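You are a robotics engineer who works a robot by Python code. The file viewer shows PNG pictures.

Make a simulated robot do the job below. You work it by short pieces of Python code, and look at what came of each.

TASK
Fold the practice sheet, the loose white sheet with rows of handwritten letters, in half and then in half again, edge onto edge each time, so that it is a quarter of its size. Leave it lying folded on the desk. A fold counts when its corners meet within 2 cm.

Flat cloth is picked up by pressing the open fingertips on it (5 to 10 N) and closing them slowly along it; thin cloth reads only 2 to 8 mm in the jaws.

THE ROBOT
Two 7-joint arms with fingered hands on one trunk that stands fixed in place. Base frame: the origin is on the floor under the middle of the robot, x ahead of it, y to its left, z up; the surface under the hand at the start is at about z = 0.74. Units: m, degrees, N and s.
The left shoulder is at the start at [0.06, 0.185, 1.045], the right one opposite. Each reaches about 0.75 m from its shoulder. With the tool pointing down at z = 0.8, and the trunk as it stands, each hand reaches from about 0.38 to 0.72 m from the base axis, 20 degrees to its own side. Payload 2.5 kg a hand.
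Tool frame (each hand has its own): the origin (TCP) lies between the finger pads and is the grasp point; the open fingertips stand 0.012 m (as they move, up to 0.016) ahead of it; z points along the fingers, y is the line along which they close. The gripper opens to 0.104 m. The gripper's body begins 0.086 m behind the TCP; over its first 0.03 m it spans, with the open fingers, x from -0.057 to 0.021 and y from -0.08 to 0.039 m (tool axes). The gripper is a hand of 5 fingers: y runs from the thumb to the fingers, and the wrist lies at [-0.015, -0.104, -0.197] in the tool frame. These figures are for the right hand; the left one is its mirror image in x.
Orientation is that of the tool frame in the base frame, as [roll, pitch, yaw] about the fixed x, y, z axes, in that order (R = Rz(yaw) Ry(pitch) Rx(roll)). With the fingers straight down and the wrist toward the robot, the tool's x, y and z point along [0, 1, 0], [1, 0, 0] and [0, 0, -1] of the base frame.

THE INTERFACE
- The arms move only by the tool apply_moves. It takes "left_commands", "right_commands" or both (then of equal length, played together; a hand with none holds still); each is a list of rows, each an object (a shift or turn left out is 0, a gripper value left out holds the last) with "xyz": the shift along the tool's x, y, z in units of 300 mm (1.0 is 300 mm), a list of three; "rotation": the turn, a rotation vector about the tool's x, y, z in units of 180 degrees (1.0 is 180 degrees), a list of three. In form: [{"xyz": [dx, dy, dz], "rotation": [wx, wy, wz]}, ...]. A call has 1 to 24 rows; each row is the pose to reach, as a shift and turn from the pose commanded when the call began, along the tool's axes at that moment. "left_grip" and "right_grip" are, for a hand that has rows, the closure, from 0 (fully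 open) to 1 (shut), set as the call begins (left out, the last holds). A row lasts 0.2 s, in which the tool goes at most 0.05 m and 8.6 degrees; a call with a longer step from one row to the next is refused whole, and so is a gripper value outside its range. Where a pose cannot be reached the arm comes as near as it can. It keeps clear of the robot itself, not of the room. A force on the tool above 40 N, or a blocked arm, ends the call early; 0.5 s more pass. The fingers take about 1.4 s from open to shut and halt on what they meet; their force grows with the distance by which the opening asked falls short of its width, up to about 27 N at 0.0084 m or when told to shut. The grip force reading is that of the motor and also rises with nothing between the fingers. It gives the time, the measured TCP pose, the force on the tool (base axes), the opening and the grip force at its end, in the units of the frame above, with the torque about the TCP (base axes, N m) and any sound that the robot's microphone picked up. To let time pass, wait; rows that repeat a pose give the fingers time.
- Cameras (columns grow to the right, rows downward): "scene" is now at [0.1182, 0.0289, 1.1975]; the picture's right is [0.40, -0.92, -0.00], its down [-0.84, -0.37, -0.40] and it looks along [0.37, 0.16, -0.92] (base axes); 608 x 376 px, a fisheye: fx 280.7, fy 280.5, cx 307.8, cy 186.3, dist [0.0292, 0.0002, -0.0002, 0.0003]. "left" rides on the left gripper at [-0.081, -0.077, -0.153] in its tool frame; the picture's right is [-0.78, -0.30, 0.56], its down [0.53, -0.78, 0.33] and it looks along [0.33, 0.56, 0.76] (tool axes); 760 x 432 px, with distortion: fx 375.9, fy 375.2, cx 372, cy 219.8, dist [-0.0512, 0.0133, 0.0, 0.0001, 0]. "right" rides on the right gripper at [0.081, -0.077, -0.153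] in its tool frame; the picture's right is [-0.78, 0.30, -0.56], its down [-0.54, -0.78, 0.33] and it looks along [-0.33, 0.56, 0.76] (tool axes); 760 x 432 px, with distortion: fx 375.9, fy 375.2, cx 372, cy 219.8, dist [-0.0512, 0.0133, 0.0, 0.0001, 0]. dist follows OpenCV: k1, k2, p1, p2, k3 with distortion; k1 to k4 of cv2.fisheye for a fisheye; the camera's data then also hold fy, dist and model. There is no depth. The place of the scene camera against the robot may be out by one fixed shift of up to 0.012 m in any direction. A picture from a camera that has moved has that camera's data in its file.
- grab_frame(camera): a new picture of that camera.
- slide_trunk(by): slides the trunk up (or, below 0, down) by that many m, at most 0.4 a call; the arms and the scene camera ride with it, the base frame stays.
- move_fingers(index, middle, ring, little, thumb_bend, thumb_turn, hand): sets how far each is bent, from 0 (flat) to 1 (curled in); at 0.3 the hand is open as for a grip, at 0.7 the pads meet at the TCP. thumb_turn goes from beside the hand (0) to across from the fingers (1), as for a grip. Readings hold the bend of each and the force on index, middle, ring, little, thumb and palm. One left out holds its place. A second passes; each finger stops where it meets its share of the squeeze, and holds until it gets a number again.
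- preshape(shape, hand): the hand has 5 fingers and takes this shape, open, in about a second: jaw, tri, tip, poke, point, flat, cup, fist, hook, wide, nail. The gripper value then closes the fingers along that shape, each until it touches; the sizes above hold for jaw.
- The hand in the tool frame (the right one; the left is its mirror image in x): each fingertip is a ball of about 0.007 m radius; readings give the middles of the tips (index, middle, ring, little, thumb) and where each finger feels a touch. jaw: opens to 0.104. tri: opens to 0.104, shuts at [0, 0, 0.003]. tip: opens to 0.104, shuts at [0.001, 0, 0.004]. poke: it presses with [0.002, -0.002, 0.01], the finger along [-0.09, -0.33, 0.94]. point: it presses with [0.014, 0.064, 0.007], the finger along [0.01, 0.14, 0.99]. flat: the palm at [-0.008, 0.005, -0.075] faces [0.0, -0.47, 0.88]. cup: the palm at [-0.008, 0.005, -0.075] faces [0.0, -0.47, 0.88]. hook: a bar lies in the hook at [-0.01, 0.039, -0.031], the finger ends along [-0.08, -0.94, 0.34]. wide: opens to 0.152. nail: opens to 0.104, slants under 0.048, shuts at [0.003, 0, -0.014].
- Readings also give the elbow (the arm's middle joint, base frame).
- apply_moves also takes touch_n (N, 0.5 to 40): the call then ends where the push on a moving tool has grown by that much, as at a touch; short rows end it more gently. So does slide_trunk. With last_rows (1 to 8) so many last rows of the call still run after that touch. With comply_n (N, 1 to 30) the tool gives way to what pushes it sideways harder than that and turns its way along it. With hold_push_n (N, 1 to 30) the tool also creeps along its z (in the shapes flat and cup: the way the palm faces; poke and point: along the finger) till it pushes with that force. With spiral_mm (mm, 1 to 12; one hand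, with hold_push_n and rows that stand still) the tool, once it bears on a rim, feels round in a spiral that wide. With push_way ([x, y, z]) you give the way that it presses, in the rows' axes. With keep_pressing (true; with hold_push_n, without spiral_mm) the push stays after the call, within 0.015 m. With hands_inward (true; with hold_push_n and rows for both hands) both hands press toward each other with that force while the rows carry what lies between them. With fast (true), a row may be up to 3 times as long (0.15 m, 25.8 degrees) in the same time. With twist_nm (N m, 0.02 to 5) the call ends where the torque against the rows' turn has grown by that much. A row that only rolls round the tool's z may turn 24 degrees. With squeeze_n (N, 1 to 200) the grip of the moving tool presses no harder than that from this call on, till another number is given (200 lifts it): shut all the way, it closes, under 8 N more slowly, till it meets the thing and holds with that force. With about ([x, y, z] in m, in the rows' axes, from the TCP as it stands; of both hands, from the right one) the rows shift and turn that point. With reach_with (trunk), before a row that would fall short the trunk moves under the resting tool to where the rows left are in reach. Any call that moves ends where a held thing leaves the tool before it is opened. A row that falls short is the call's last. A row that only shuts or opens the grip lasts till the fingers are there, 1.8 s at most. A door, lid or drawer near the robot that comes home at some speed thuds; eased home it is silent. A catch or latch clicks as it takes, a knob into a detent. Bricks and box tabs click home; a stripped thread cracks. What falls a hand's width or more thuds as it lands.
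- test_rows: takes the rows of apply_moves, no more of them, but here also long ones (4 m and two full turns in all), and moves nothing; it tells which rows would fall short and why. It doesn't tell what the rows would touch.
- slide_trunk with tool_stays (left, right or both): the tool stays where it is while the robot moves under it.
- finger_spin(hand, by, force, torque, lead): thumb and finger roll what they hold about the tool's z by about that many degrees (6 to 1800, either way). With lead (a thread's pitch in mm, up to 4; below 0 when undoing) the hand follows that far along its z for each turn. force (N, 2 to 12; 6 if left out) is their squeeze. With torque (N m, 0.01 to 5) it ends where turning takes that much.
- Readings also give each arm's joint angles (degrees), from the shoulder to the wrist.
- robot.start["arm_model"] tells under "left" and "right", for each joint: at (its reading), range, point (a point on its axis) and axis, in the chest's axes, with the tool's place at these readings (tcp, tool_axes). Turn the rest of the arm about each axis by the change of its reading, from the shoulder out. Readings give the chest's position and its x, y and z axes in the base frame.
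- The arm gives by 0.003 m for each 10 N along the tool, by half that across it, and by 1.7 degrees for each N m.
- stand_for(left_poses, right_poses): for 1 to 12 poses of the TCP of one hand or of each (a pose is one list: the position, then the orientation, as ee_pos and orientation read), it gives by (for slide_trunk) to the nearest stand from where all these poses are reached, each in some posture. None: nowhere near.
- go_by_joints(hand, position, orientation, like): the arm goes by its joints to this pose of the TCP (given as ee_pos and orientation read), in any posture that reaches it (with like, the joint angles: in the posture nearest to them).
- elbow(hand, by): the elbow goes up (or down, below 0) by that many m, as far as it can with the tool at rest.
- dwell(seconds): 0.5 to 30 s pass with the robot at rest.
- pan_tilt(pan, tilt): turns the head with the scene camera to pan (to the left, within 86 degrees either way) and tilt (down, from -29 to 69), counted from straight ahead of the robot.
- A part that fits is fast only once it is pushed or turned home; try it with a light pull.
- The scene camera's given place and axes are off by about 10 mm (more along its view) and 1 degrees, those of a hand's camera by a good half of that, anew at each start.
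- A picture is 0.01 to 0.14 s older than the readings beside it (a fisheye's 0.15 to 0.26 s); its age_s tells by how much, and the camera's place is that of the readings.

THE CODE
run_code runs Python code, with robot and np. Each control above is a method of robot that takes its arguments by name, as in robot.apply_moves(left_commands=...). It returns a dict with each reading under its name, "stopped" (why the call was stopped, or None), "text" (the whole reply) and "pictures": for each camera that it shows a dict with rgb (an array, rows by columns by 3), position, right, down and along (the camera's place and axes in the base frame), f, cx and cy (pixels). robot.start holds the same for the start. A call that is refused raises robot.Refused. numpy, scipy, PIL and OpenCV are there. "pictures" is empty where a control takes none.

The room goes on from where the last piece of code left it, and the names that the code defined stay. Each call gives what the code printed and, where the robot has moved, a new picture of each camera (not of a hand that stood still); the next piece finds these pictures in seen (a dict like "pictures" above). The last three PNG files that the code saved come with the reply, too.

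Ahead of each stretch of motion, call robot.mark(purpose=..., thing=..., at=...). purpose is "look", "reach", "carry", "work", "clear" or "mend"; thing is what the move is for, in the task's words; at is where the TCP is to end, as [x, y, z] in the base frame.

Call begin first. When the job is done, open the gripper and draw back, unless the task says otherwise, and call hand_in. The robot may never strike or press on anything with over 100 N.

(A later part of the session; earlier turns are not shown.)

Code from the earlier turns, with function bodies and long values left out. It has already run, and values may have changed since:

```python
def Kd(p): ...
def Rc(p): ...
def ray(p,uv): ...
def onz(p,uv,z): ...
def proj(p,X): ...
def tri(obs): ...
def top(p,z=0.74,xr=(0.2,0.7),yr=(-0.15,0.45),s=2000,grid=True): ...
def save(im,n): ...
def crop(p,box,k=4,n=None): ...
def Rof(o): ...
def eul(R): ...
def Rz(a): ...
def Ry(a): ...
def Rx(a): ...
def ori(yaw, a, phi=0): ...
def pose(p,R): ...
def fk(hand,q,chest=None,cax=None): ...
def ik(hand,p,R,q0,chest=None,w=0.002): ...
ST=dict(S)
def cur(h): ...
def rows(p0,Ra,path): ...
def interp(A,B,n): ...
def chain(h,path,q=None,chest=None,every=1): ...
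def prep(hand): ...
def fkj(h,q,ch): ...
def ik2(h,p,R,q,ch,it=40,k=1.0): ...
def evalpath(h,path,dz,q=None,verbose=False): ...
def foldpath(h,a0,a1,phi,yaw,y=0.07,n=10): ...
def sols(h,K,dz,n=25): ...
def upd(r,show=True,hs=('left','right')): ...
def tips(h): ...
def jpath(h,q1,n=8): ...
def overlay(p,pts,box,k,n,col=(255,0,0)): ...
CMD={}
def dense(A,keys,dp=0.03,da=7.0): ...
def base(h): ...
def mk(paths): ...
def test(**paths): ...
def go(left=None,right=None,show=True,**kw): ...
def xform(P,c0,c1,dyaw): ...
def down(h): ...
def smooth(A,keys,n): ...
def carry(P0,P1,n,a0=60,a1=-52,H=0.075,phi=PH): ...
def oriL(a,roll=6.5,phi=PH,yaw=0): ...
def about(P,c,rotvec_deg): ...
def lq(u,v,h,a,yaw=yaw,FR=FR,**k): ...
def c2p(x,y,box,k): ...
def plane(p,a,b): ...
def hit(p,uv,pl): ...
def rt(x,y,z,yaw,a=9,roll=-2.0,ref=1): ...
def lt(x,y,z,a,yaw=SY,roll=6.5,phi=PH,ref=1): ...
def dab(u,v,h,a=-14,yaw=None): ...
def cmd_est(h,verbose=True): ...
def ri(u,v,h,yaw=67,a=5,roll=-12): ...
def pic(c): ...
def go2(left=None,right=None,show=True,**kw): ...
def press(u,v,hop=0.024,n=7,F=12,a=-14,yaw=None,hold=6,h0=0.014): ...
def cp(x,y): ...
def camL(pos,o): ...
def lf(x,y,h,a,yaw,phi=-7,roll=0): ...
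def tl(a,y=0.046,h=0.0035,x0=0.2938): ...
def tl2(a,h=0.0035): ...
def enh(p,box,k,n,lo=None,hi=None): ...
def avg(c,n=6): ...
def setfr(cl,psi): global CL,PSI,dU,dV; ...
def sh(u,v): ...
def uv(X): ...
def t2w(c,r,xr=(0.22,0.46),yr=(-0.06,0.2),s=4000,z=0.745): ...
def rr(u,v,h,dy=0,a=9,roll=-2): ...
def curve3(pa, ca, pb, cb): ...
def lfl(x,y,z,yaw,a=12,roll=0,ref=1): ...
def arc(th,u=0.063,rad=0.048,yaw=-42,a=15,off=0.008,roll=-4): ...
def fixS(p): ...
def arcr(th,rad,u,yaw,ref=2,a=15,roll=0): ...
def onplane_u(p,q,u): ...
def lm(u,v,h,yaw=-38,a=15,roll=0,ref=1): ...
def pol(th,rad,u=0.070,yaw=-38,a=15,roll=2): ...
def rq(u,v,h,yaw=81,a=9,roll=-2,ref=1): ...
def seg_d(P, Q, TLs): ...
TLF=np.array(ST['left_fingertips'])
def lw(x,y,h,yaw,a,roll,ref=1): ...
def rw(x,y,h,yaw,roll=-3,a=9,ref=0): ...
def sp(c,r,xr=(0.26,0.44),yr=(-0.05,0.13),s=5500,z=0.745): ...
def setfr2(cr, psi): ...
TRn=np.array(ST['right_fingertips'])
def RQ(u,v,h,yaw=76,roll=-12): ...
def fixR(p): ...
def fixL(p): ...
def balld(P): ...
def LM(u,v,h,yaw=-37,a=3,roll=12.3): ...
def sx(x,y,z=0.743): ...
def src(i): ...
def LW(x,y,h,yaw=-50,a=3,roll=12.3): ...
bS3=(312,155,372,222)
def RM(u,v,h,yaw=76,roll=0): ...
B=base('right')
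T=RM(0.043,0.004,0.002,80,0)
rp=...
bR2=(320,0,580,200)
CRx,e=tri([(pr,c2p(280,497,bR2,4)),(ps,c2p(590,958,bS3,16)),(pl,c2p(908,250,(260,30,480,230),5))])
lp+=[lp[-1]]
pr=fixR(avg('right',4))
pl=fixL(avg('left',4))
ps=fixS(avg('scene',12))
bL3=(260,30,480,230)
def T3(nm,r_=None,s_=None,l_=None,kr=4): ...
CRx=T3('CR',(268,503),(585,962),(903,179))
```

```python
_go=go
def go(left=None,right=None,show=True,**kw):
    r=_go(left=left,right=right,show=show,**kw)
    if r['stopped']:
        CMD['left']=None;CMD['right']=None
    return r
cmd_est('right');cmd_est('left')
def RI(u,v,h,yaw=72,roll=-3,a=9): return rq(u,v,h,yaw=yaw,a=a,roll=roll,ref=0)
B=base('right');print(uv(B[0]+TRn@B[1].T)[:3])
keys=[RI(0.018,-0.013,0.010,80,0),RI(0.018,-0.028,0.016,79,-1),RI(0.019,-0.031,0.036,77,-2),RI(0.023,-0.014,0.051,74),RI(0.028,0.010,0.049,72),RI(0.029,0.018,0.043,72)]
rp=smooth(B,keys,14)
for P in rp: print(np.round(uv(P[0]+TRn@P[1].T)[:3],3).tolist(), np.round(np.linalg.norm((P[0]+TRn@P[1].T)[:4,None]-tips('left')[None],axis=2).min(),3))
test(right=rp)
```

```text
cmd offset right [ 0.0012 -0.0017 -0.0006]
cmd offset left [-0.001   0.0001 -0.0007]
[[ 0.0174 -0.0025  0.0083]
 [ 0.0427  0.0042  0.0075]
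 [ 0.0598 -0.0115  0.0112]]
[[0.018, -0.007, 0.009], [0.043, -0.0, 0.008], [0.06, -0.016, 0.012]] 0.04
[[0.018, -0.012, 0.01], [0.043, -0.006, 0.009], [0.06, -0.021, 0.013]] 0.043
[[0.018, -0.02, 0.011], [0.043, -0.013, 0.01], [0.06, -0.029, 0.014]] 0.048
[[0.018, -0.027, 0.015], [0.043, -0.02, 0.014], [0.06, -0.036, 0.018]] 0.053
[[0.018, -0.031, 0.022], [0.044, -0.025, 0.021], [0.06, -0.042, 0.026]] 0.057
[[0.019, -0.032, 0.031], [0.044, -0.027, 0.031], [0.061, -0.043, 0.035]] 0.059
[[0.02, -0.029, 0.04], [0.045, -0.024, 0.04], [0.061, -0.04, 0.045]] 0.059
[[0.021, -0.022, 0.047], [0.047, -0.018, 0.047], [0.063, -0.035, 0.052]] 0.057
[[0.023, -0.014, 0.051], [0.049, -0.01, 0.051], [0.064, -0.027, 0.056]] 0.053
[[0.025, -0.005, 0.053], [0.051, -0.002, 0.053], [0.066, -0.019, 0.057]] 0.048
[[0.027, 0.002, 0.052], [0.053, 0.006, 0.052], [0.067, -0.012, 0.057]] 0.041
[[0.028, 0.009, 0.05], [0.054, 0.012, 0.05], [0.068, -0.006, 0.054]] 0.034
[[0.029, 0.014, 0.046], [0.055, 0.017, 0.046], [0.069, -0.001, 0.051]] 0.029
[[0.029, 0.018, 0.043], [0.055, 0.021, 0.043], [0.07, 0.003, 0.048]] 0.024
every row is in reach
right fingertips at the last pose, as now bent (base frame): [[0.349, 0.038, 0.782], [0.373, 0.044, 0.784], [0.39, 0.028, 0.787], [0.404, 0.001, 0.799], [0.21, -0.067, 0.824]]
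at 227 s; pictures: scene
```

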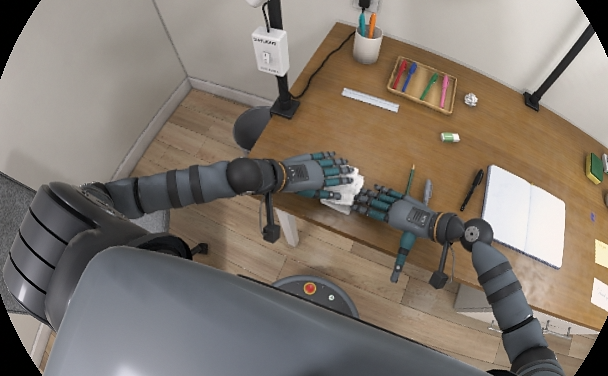

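```python
robot.mark(purpose='reach',thing='practice sheet: top layers at the first crease',at=[float(v) for v in rp[-1][0]])
r=go2(right=rp)
print(uv(tips('right'))[:3])
pr=fixR(avg('right',4));pl=fixL(avg('left',4));ps=fixS(avg('scene',12))
bR2=(300,60,520,260)
enh(pr,bR2,5,'r.png',20,255);enh(ps,bS3,16,'s.png',40,255);enh(pl,bL3,5,'l.png',20,255)
```

```text
stopped: stopped in row 3 (right hand): the held thing left the tool; the commanded pose is now the measured one t 228.1 chest [0.003, -0.0002, 1.1677]
right [0.3359, -0.0752, 0.7144] [170.4, 0.0, 170.1] F [0.8, -0.4, -0.4] w 0.165 g 0.1 ff [0.0, 0.1, 0.0, 0.0, 0.1, 0.1] q [13.0, 40.7, -44.7, 95.1, -99.5, 47.8, 116.4]
stopped: None t 231.6 chest [0.0029, -0.0002, 1.1677]
right [0.3339, -0.0497, 0.7507] [170.8, 3.1, 162.0] F [0.6, -0.1, -0.5] w 0.165 g 0.2 ff [0.0, 0.1, 0.0, 0.0, 0.0, 0.0] q [9.3, 41.1, -43.4, 109.6, -120.2, 45.5, 141.3]
[[0.029  0.0161 0.0437]
 [0.0543 0.0196 0.0447]
 [0.0696 0.0023 0.0491]]
at 232 s; pictures: scene, right, r.png, s.png, l.png
```

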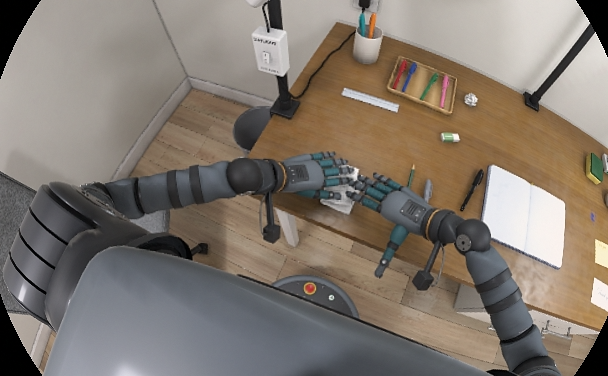

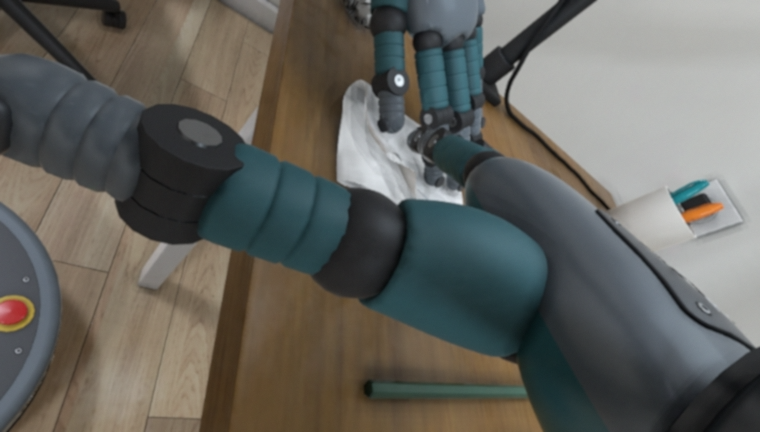

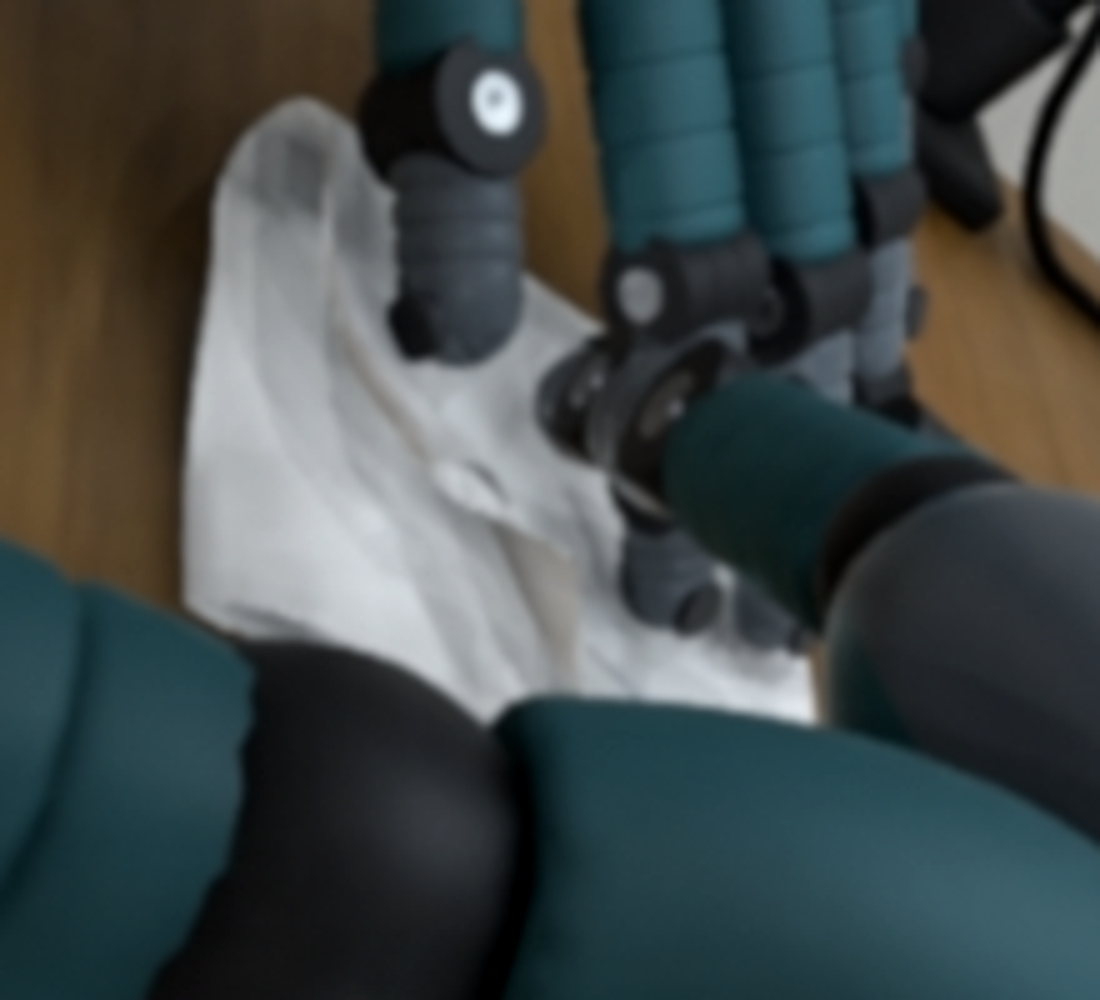

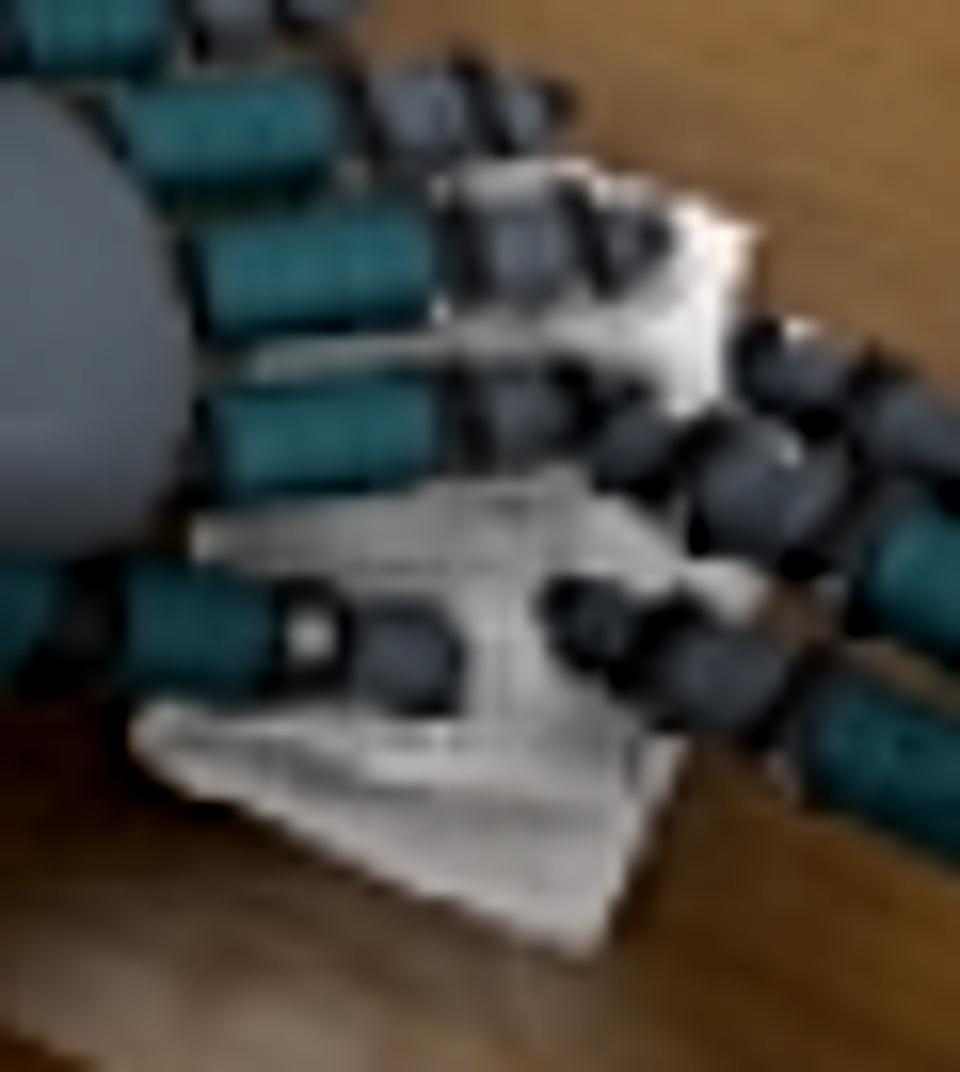

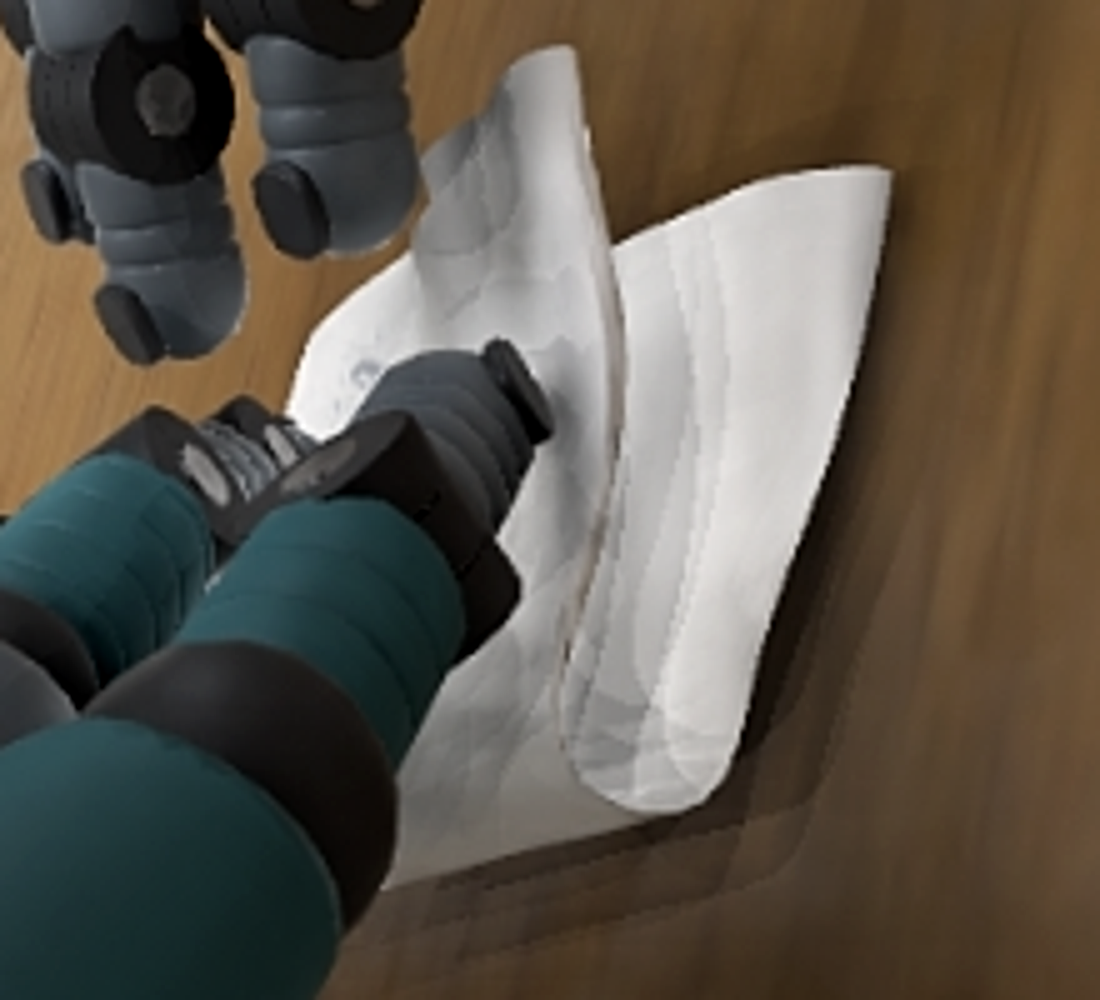

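```python
print(robot.start['arm_model']['right']['range'])
rp=[RI(0.029,0.018,0.037),RI(0.028,0.018,0.031),RI(0.028,0.018,0.028),RI(0.027,0.018,0.025),RI(0.026,0.018,0.021),RI(0.025,0.018,0.017),RI(0.0245,0.018,0.014),RI(0.024,0.018,0.012),RI(0.024,0.018,0.011),RI(0.024,0.018,0.011)]
lp=[LM(0.099,0.0275,0.018,-50),LM(0.099,0.028,0.022,-50),LM(0.099,0.029,0.029,-50),LM(0.099,0.030,0.036,-50),LM(0.100,0.033,0.043,-51),LM(0.101,0.038,0.049,-53),LM(0.102,0.043,0.053,-55),LM(0.103,0.047,0.055,-57),LM(0.103,0.049,0.056,-58),LM(0.103,0.050,0.056,-58)]
print([np.round(np.linalg.norm((P[0]+TRn@P[1].T)[:4,None]-(Q[0]+TLF@Q[1].T)[None],axis=2).min(),3) for P,Q in zip(rp,lp)],balld(lp[-1]))
robot.mark(purpose='work',thing='practice sheet: hold the top layers down at the first crease',at=[float(v) for v in rp[-1][0]])
r=go2(left=lp,right=rp)
print(uv(tips('right'))[:3]);print(uv(tips('left')))
pr=fixR(avg('right',4));pl=fixL(avg('left',4));ps=fixS(avg('scene',12))
bR2=(320,20,540,220);bL3=(270,30,490,250)
enh(pr,bR2,5,'r.png',20,255);enh(ps,bS3,16,'s.png',40,255);enh(pl,bL3,5,'l.png',20,255)
```

```text
[[-66.0, 170.0], [-23.0, 147.0], [-147.0, 147.0], [2.0, 144.0], [-164.0, 164.0], [-115.0, 115.0], [-172.0, 172.0]]
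[np.float64(0.022), np.float64(0.021), np.float64(0.02), np.float64(0.023), np.float64(0.032), np.float64(0.042), np.float64(0.051), np.float64(0.056), np.float64(0.059), np.float64(0.06)] 0.121
stopped: stopped in row 5 (left hand): the held thing left the tool; the commanded pose is now the measured one t 232.9 chest [0.003, -0.0002, 1.1677]
left [0.3454, 0.1336, 0.7421] [177.2, -12.4, 40.1] F [0.1, 0.3, 0.4] w 0.0391 g 0.0 ff [0.1, 0.0, 0.0, 0.0, 0.0, 0.0] q [2.1, 51.4, -44.7, 118.7, 21.0, -41.2, 3.8]
right [0.3339, -0.0508, 0.734] [170.7, 3.0, 162.0] F [0.2, 0.1, 0.4] w 0.165 g 0.0 ff [0.0, 0.0, 0.0, 0.0, 0.0, 0.0] q [8.7, 39.9, -44.1, 106.3, -119.4, 43.5, 138.2]
stopped: None t 234.7 chest [0.003, 0.0001, 1.1677]
left [0.3568, 0.1645, 0.7692] [176.5, -12.2, 32.4] F [-0.3, 0.2, 0.3] w 0.0391 g 0.1 ff [0.1, 0.0, 0.1, 0.0, 0.1, 0.0] q [11.2, 63.3, -48.8, 118.3, 42.8, -33.3, -10.3]
right [0.327, -0.0489, 0.7201] [170.7, 3.0, 162.0] F [0.1, 0.0, -0.4] w 0.1651 g 0.1 ff [0.1, 0.0, 0.0, 0.0, 0.1, 0.1] q [7.3, 39.1, -44.8, 104.1, -119.4, 41.3, 136.0]
[[0.0222 0.0184 0.0132]
 [0.0475 0.0211 0.0142]
 [0.0628 0.0037 0.0186]]
[[0.0761 0.0498 0.0571]
 [0.1018 0.0507 0.0575]
 [0.1159 0.0681 0.0651]
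 [0.1234 0.0975 0.0796]
 [0.0289 0.0713 0.0697]]
at 235 s; pictures: scene, right, left, r.png, s.png, l.png
```

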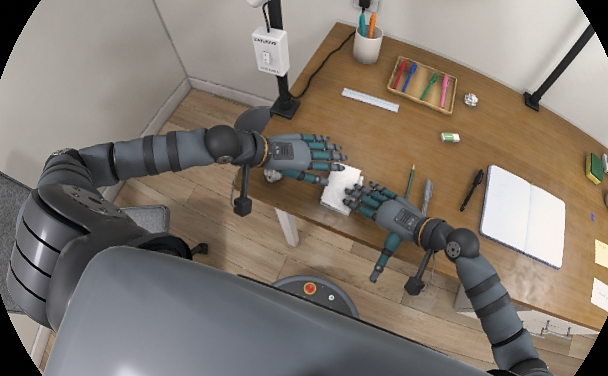

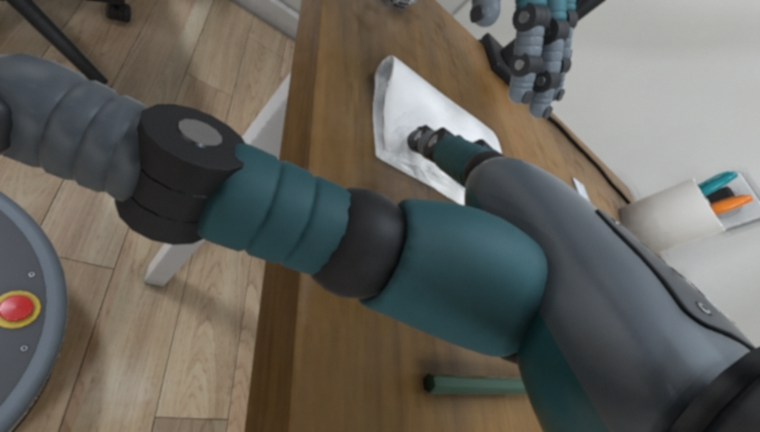

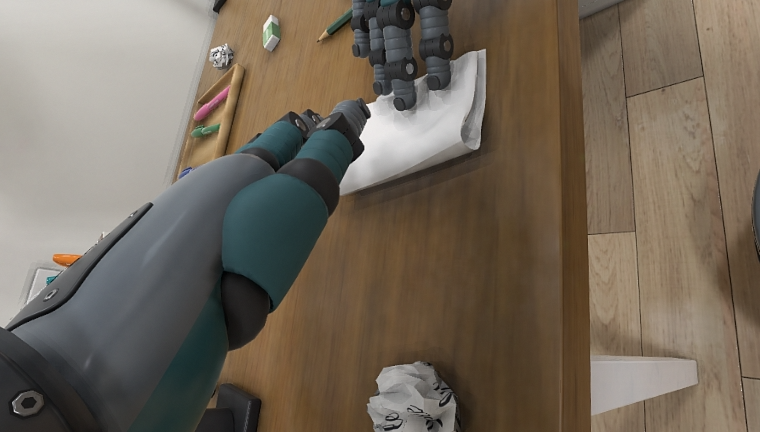

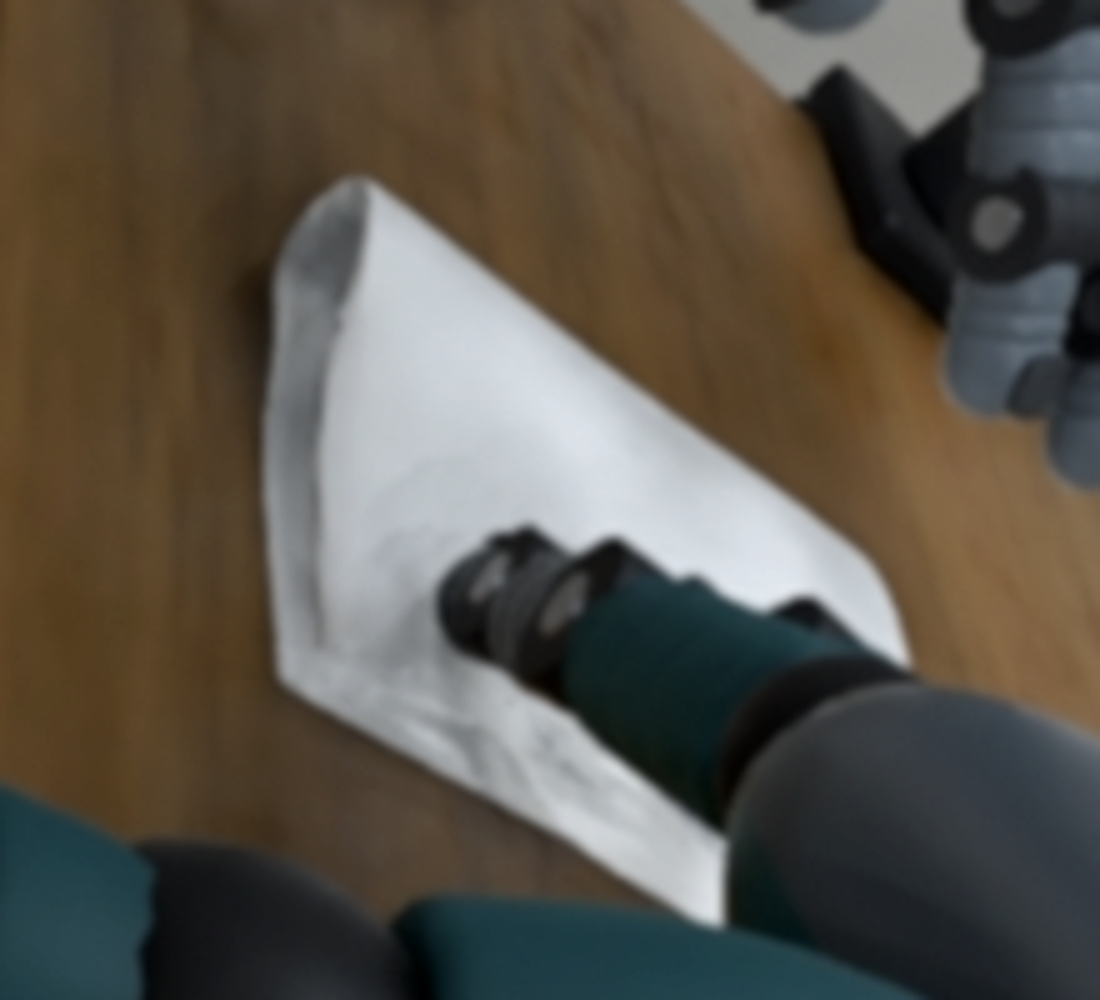

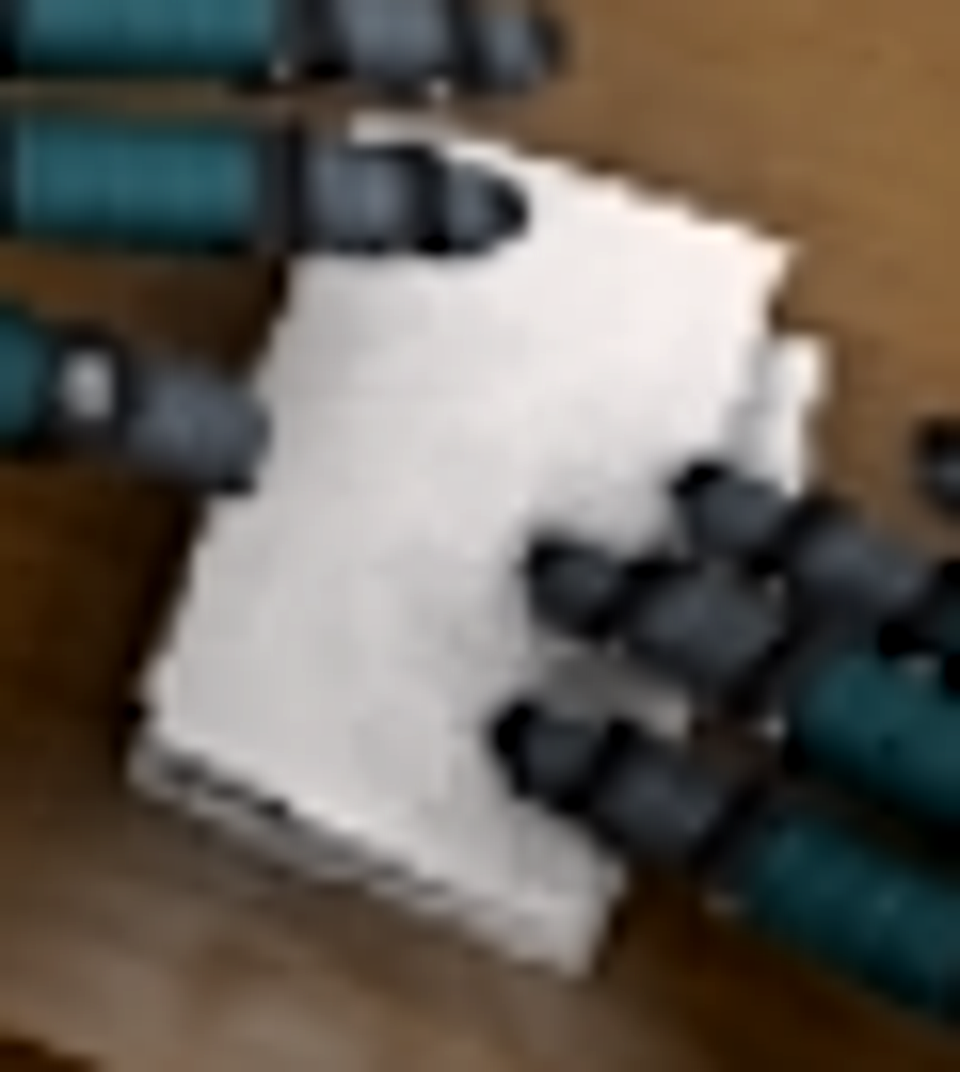

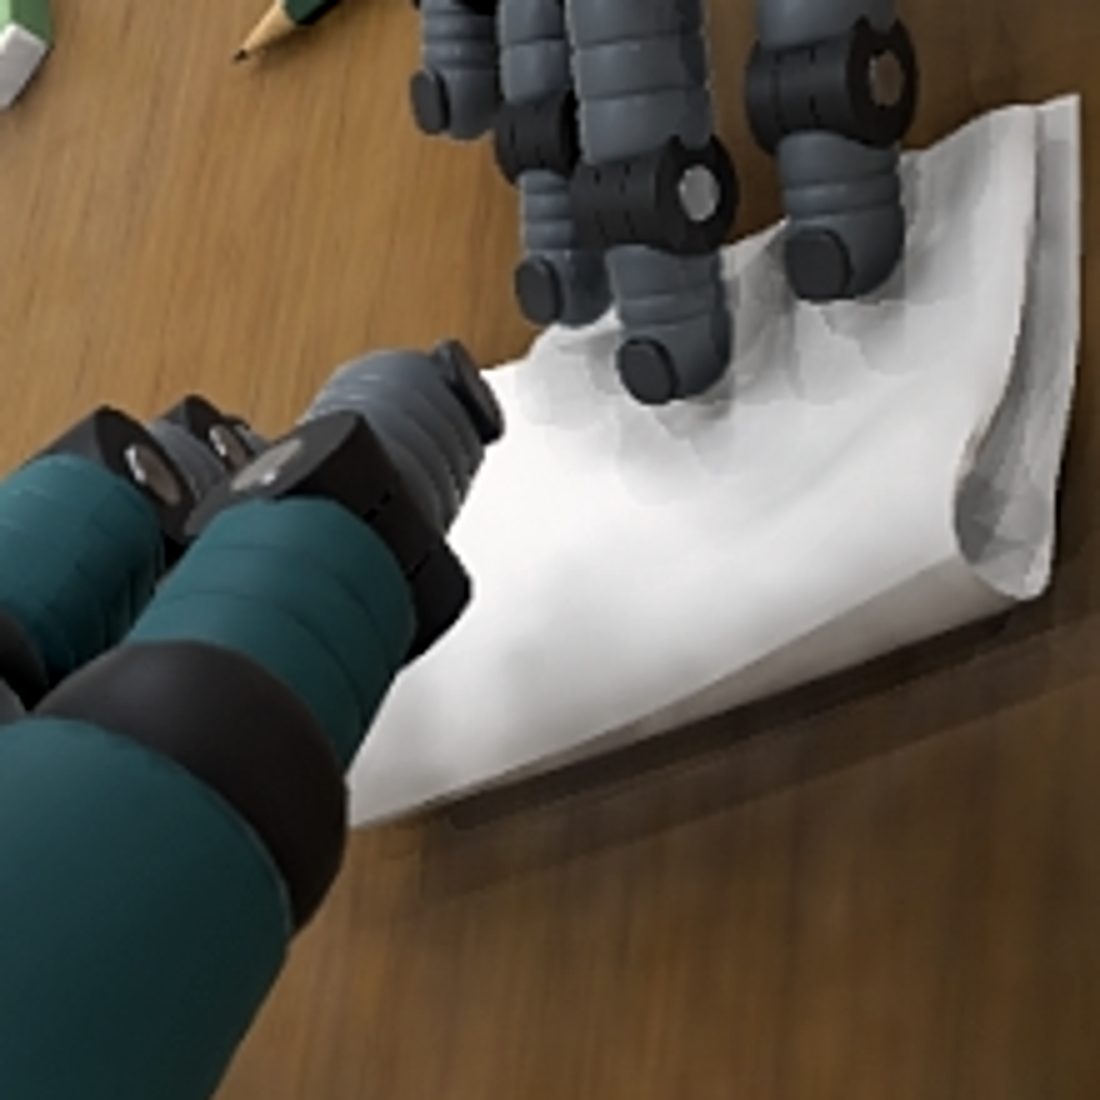

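```python
ps=fixS(avg('scene',30));pr=fixR(avg('right',8));pl=fixL(avg('left',6))
bS4=(345,160,375,190)
enh(ps,bS4,32,'s.png',90,255)
save(top(ps,0.745,(0.29,0.46),(-0.03,0.14),5500),'t.png')
enh(pr,(365,120,485,215),10,'r.png',100,255)
CRx=T3('CR',(277,680),(582,978),(1080,96),5)
CLx=T3('CL',(322,650),(578,922),(1035,105),5)
for z in (0.742,0.746,0.75,0.755): print(z,'LL',uv(onz(ps,c2p(797,245,bS3,16),z)),'UL',uv(onz(ps,c2p(827,342,bS3,16),z)))
```

```text
CR [0.3174 0.0227 0.7394] [[-0.0033  0.0054 -0.0006]] [array([-3.3,  0.3]), array([-0.2, -0.1]), array([-3.3, -0.9])]
CL [0.3214 0.0258 0.7439] [[0.0009 0.008  0.0039]] [array([-1.8,  0.7]), array([-0.3,  0.7]), array([-4.7,  0.3])]
0.742 LL [[0.1132 0.0028 0.002 ]] UL [[ 0.0992 -0.005   0.002 ]]
0.746 LL [[0.111 0.003 0.006]] UL [[ 0.0972 -0.0047  0.006 ]]
0.75 LL [[0.1088 0.0032 0.01  ]] UL [[ 0.0951 -0.0045  0.01  ]]
0.755 LL [[0.1061 0.0034 0.015 ]] UL [[ 0.0925 -0.0042  0.015 ]]
at 235 s; pictures: s.png, t.png, r.png
```

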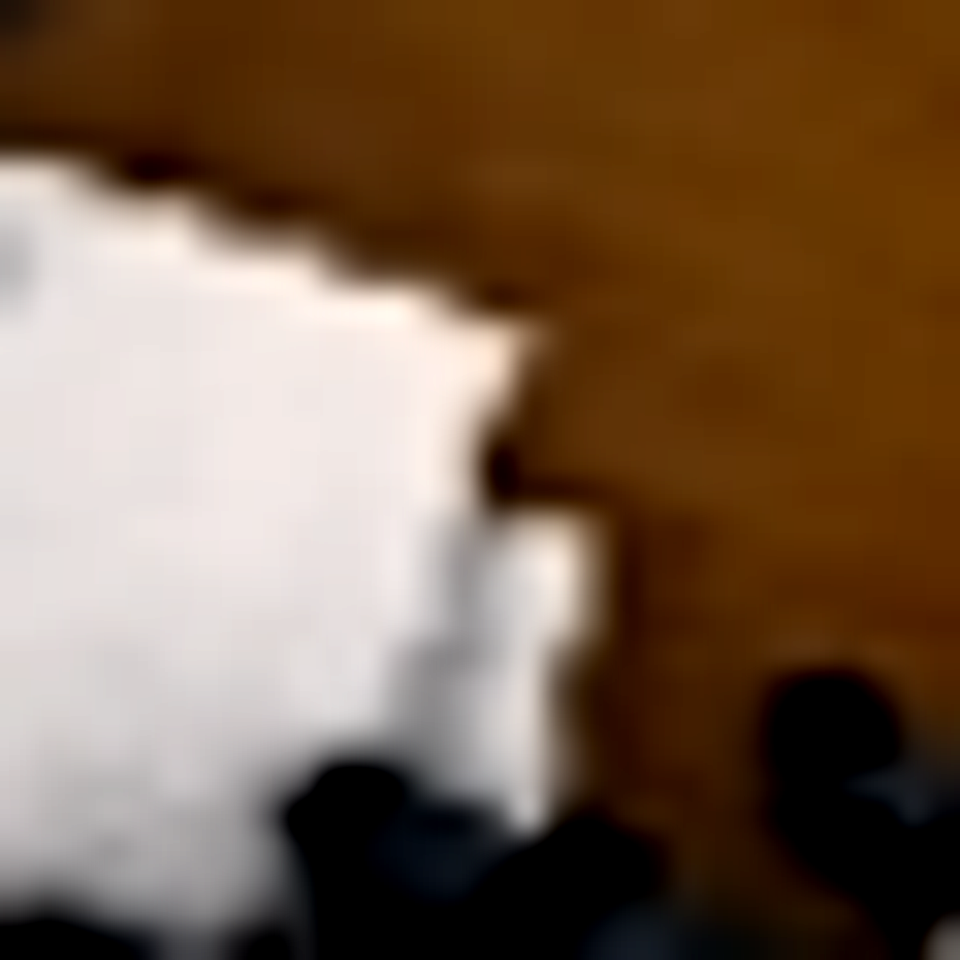

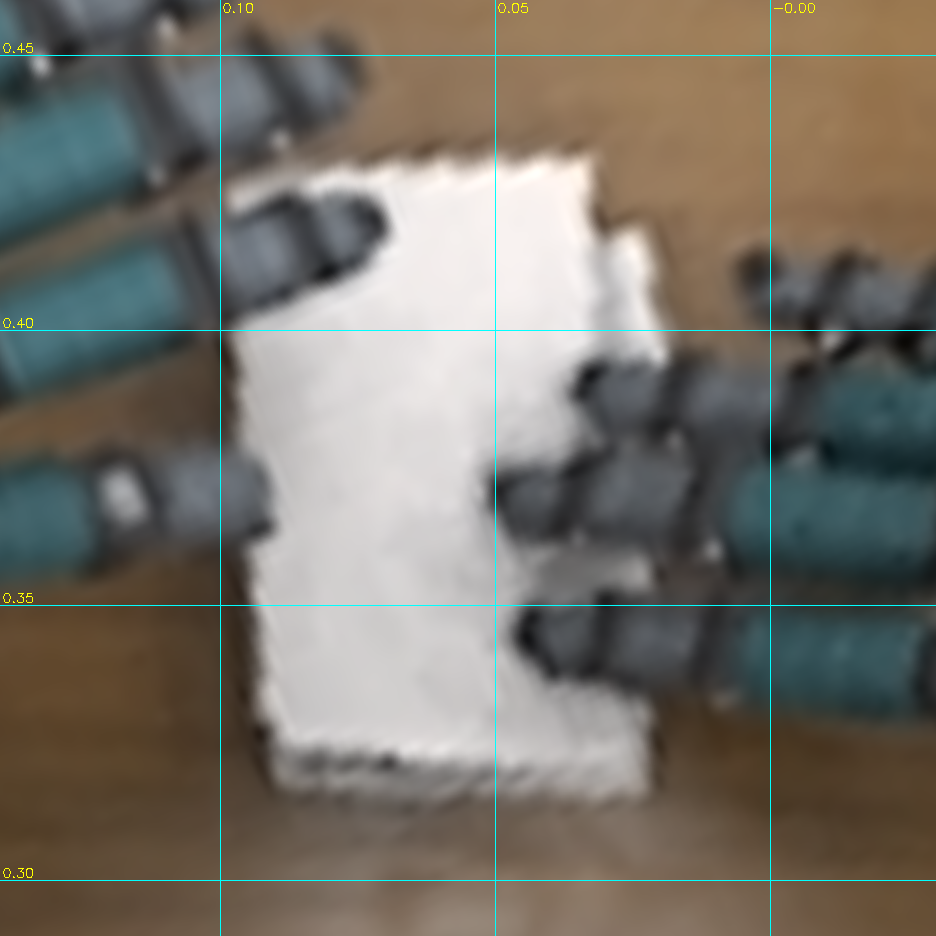

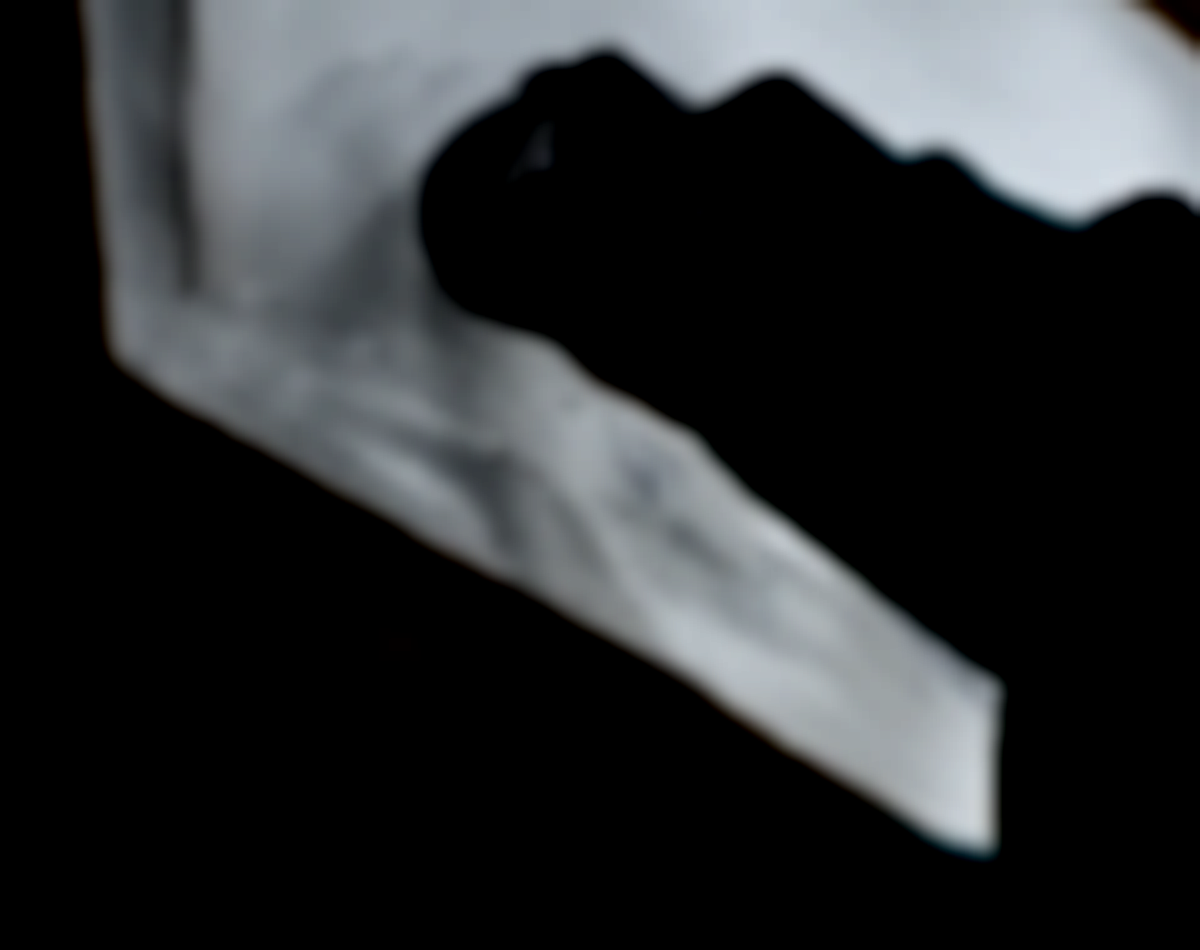

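```python
cand=np.array([np.r_[sh(u,v),0.74+h] for u,v,h in [(0.099,-0.005,0.001),(0.095,-0.0045,0.01),(0.082,-0.009,0.005),(0.075,-0.008,0.002),(0.109,0.003,0.01),(0.06,-0.005,0.002)]])
bL4=(335,60,415,140)
overlay(pl,cand,bL4,13,'l.png');print((proj(pl,cand)+0.5-bL4[:2])*13)
print(pl['position'])
enh(pl,(370,40,495,160),9,'l2.png',90,255)
```

```text
[[341.5797 582.4606]
 [271.857  490.1586]
 [497.013  366.2489]
 [622.7296 351.149 ]
 [104.9829 698.7859]
 [821.7601 272.595 ]]
[0.2175 0.1778 0.897 ]
at 235 s; pictures: l.png, l2.png
```

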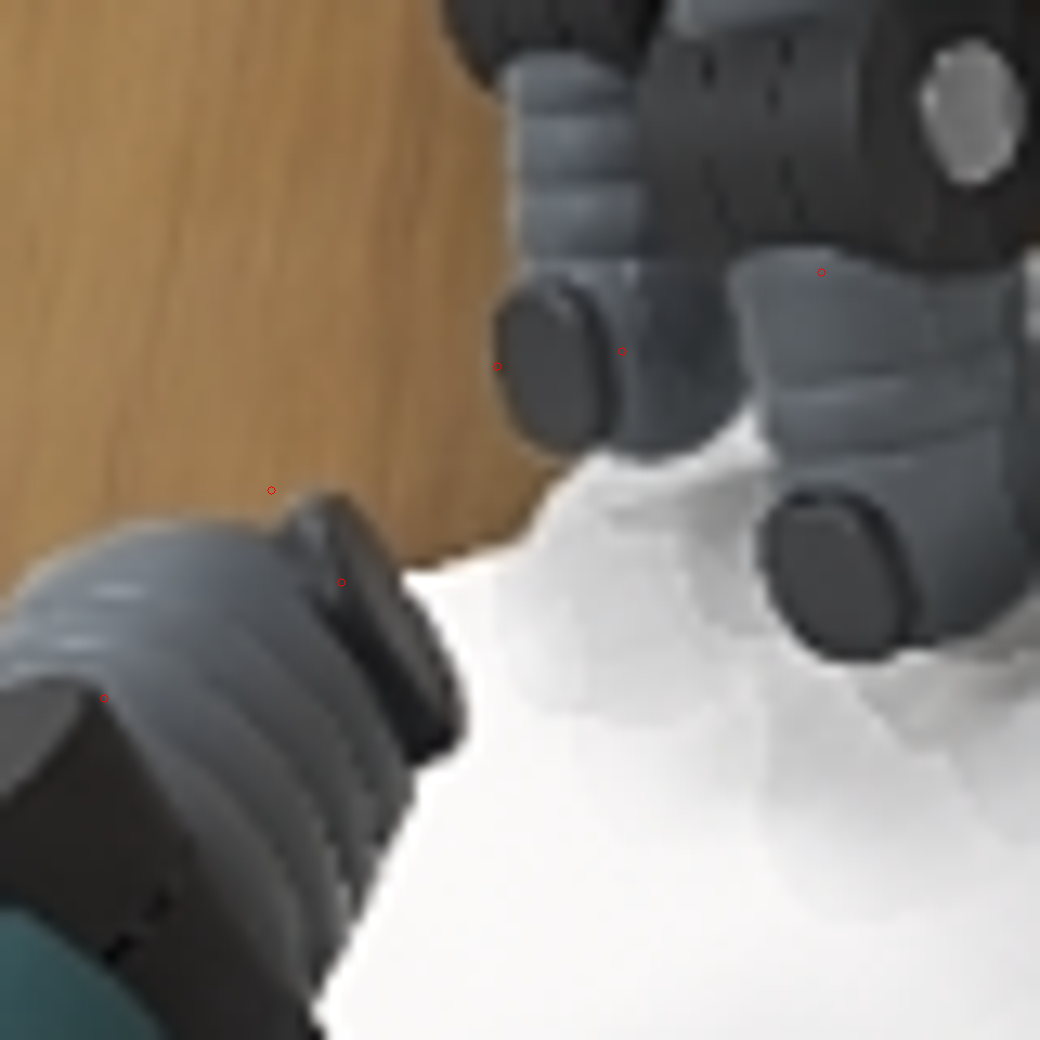

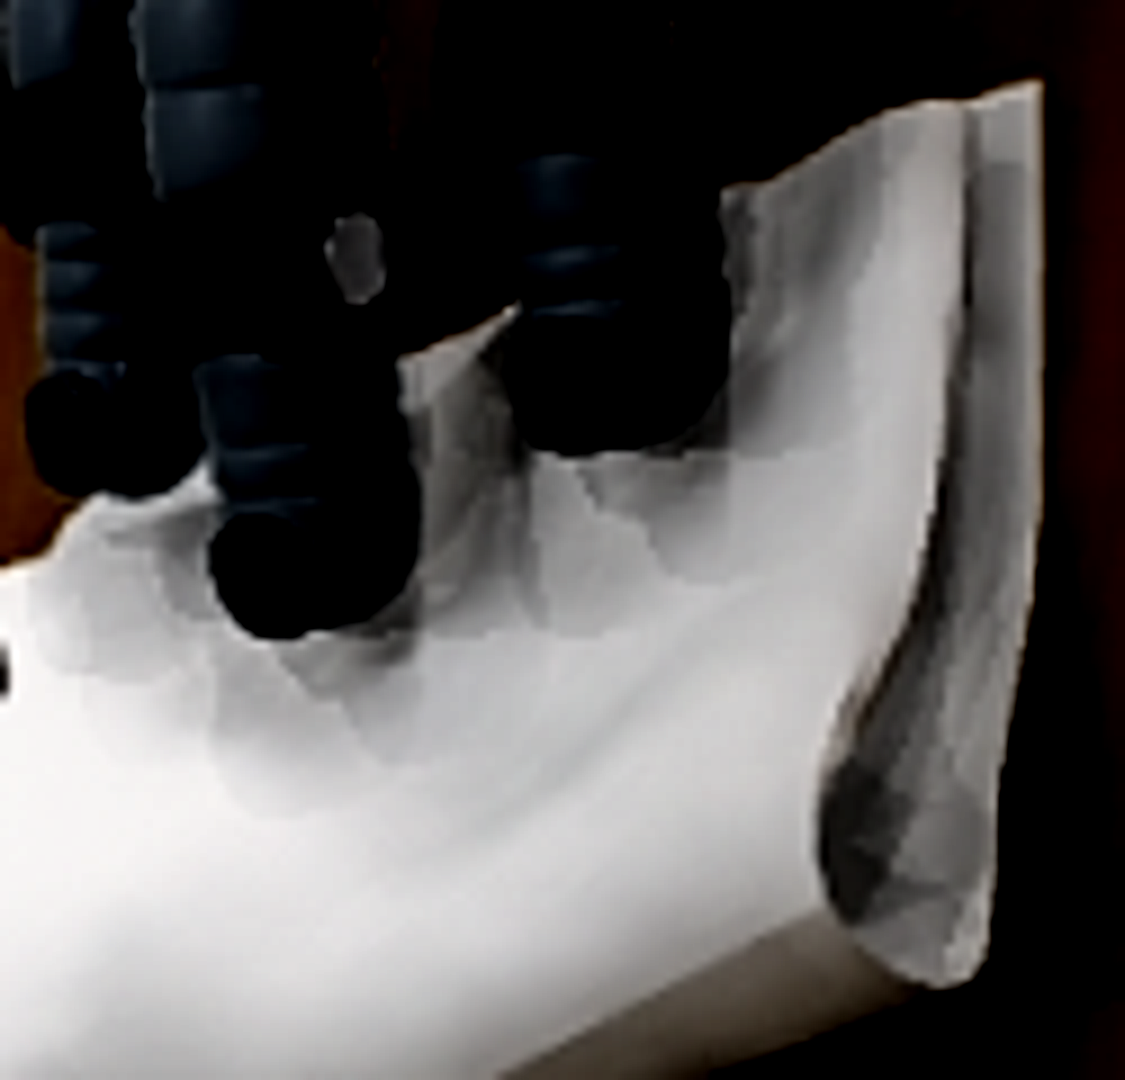

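```python
def fixL0(p):
    p=dict(p);p['cx']+=4.2;p['cy']+=3;return p
def pic(c):
    p=robot.grab_frame(camera=c)['pictures'][c]
    return fixL0(p) if c=='left' else p
fixL=lambda p:p
print(ST['right_bend'],ST['left_bend'])
P=cur('left');print('thumb would be at',P[0]+P[1]@(TRn[4]*[-1,1,1]))
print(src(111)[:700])
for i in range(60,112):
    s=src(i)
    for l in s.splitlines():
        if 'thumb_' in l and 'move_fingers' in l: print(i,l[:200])
```

```text
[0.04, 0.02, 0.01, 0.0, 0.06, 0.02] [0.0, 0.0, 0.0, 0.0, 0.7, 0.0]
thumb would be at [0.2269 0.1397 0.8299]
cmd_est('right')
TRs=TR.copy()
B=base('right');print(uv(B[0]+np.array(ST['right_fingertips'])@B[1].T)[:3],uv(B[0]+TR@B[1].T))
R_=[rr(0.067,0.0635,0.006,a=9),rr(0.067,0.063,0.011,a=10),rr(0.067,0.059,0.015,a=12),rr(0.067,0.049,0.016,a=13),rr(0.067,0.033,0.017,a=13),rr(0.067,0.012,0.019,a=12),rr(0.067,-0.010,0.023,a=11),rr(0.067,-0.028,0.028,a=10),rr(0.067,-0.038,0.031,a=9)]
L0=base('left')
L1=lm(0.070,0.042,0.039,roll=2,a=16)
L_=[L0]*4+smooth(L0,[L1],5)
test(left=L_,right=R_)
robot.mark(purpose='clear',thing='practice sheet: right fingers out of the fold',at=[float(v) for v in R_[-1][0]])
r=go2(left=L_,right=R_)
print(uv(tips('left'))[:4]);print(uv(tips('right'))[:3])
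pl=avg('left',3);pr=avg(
at 235 s; pictures: none, as the robot has not moved
```

```python
robot.mark(purpose='reach',thing='inner corner of the practice sheet',at=[float(v) for v in cur('left')[0]])
r=upd(robot.move_fingers(thumb_bend=0.3,hand='left'))
print(ST['left_fingertips'],ST['left_bend']);TLF=TLF.copy();TLF[4]=ST['left_fingertips'][4]
pl=avg('left',6)
bL4=(300,60,420,180)
enh(pl,bL4,9,'l.png',60,255);save(pl['rgb'],'l2.png')
print((proj(pl,cand)+0.5-bL4[:2])*9);print((proj(pl,tips('right')[:4])+0.5-bL4[:2])*9)
```

```text
stopped: None t 236.0 chest [0.003, 0.0001, 1.1677]
left [0.3567, 0.1645, 0.769] [176.7, -12.2, 32.4] F [-0.7, 0.7, -0.7] w 0.0902 g 0.0 ff [0.0, 0.1, 0.0, 0.0, 0.0, 0.0] q [11.2, 63.3, -48.8, 118.3, 42.7, -33.3, -10.2]
right [0.3271, -0.049, 0.7201] [170.8, 3.1, 162.0] F [1.2, -0.2, 0.0] w 0.1651 g 0.1 ff [0.0, 0.1, 0.0, 0.0, 0.0, 0.1] q [7.3, 39.1, -44.8, 104.1, -119.4, 41.3, 136.0]
[[-0.012, 0.0961, -0.0253], [0.0109, 0.1064, -0.0201], [0.0325, 0.0974, -0.0238], [0.0549, 0.075, -0.0352], [-0.0847, 0.0274, -0.0564]] [0.0, 0.0, 0.0, 0.0, 0.32, 0.0]
[[613.0162 429.5309]
 [564.6825 365.6337]
 [720.5633 279.8527]
 [807.591  269.4157]
 [449.1755 510.0786]
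 [945.3235 215.0706]]
[[1253.076   162.2772]
 [ 951.4421  354.6351]
 [ 761.4559  219.4046]
 [ 587.0588  -93.3324]]
at 236 s; pictures: scene, left, l.png, l2.png
```

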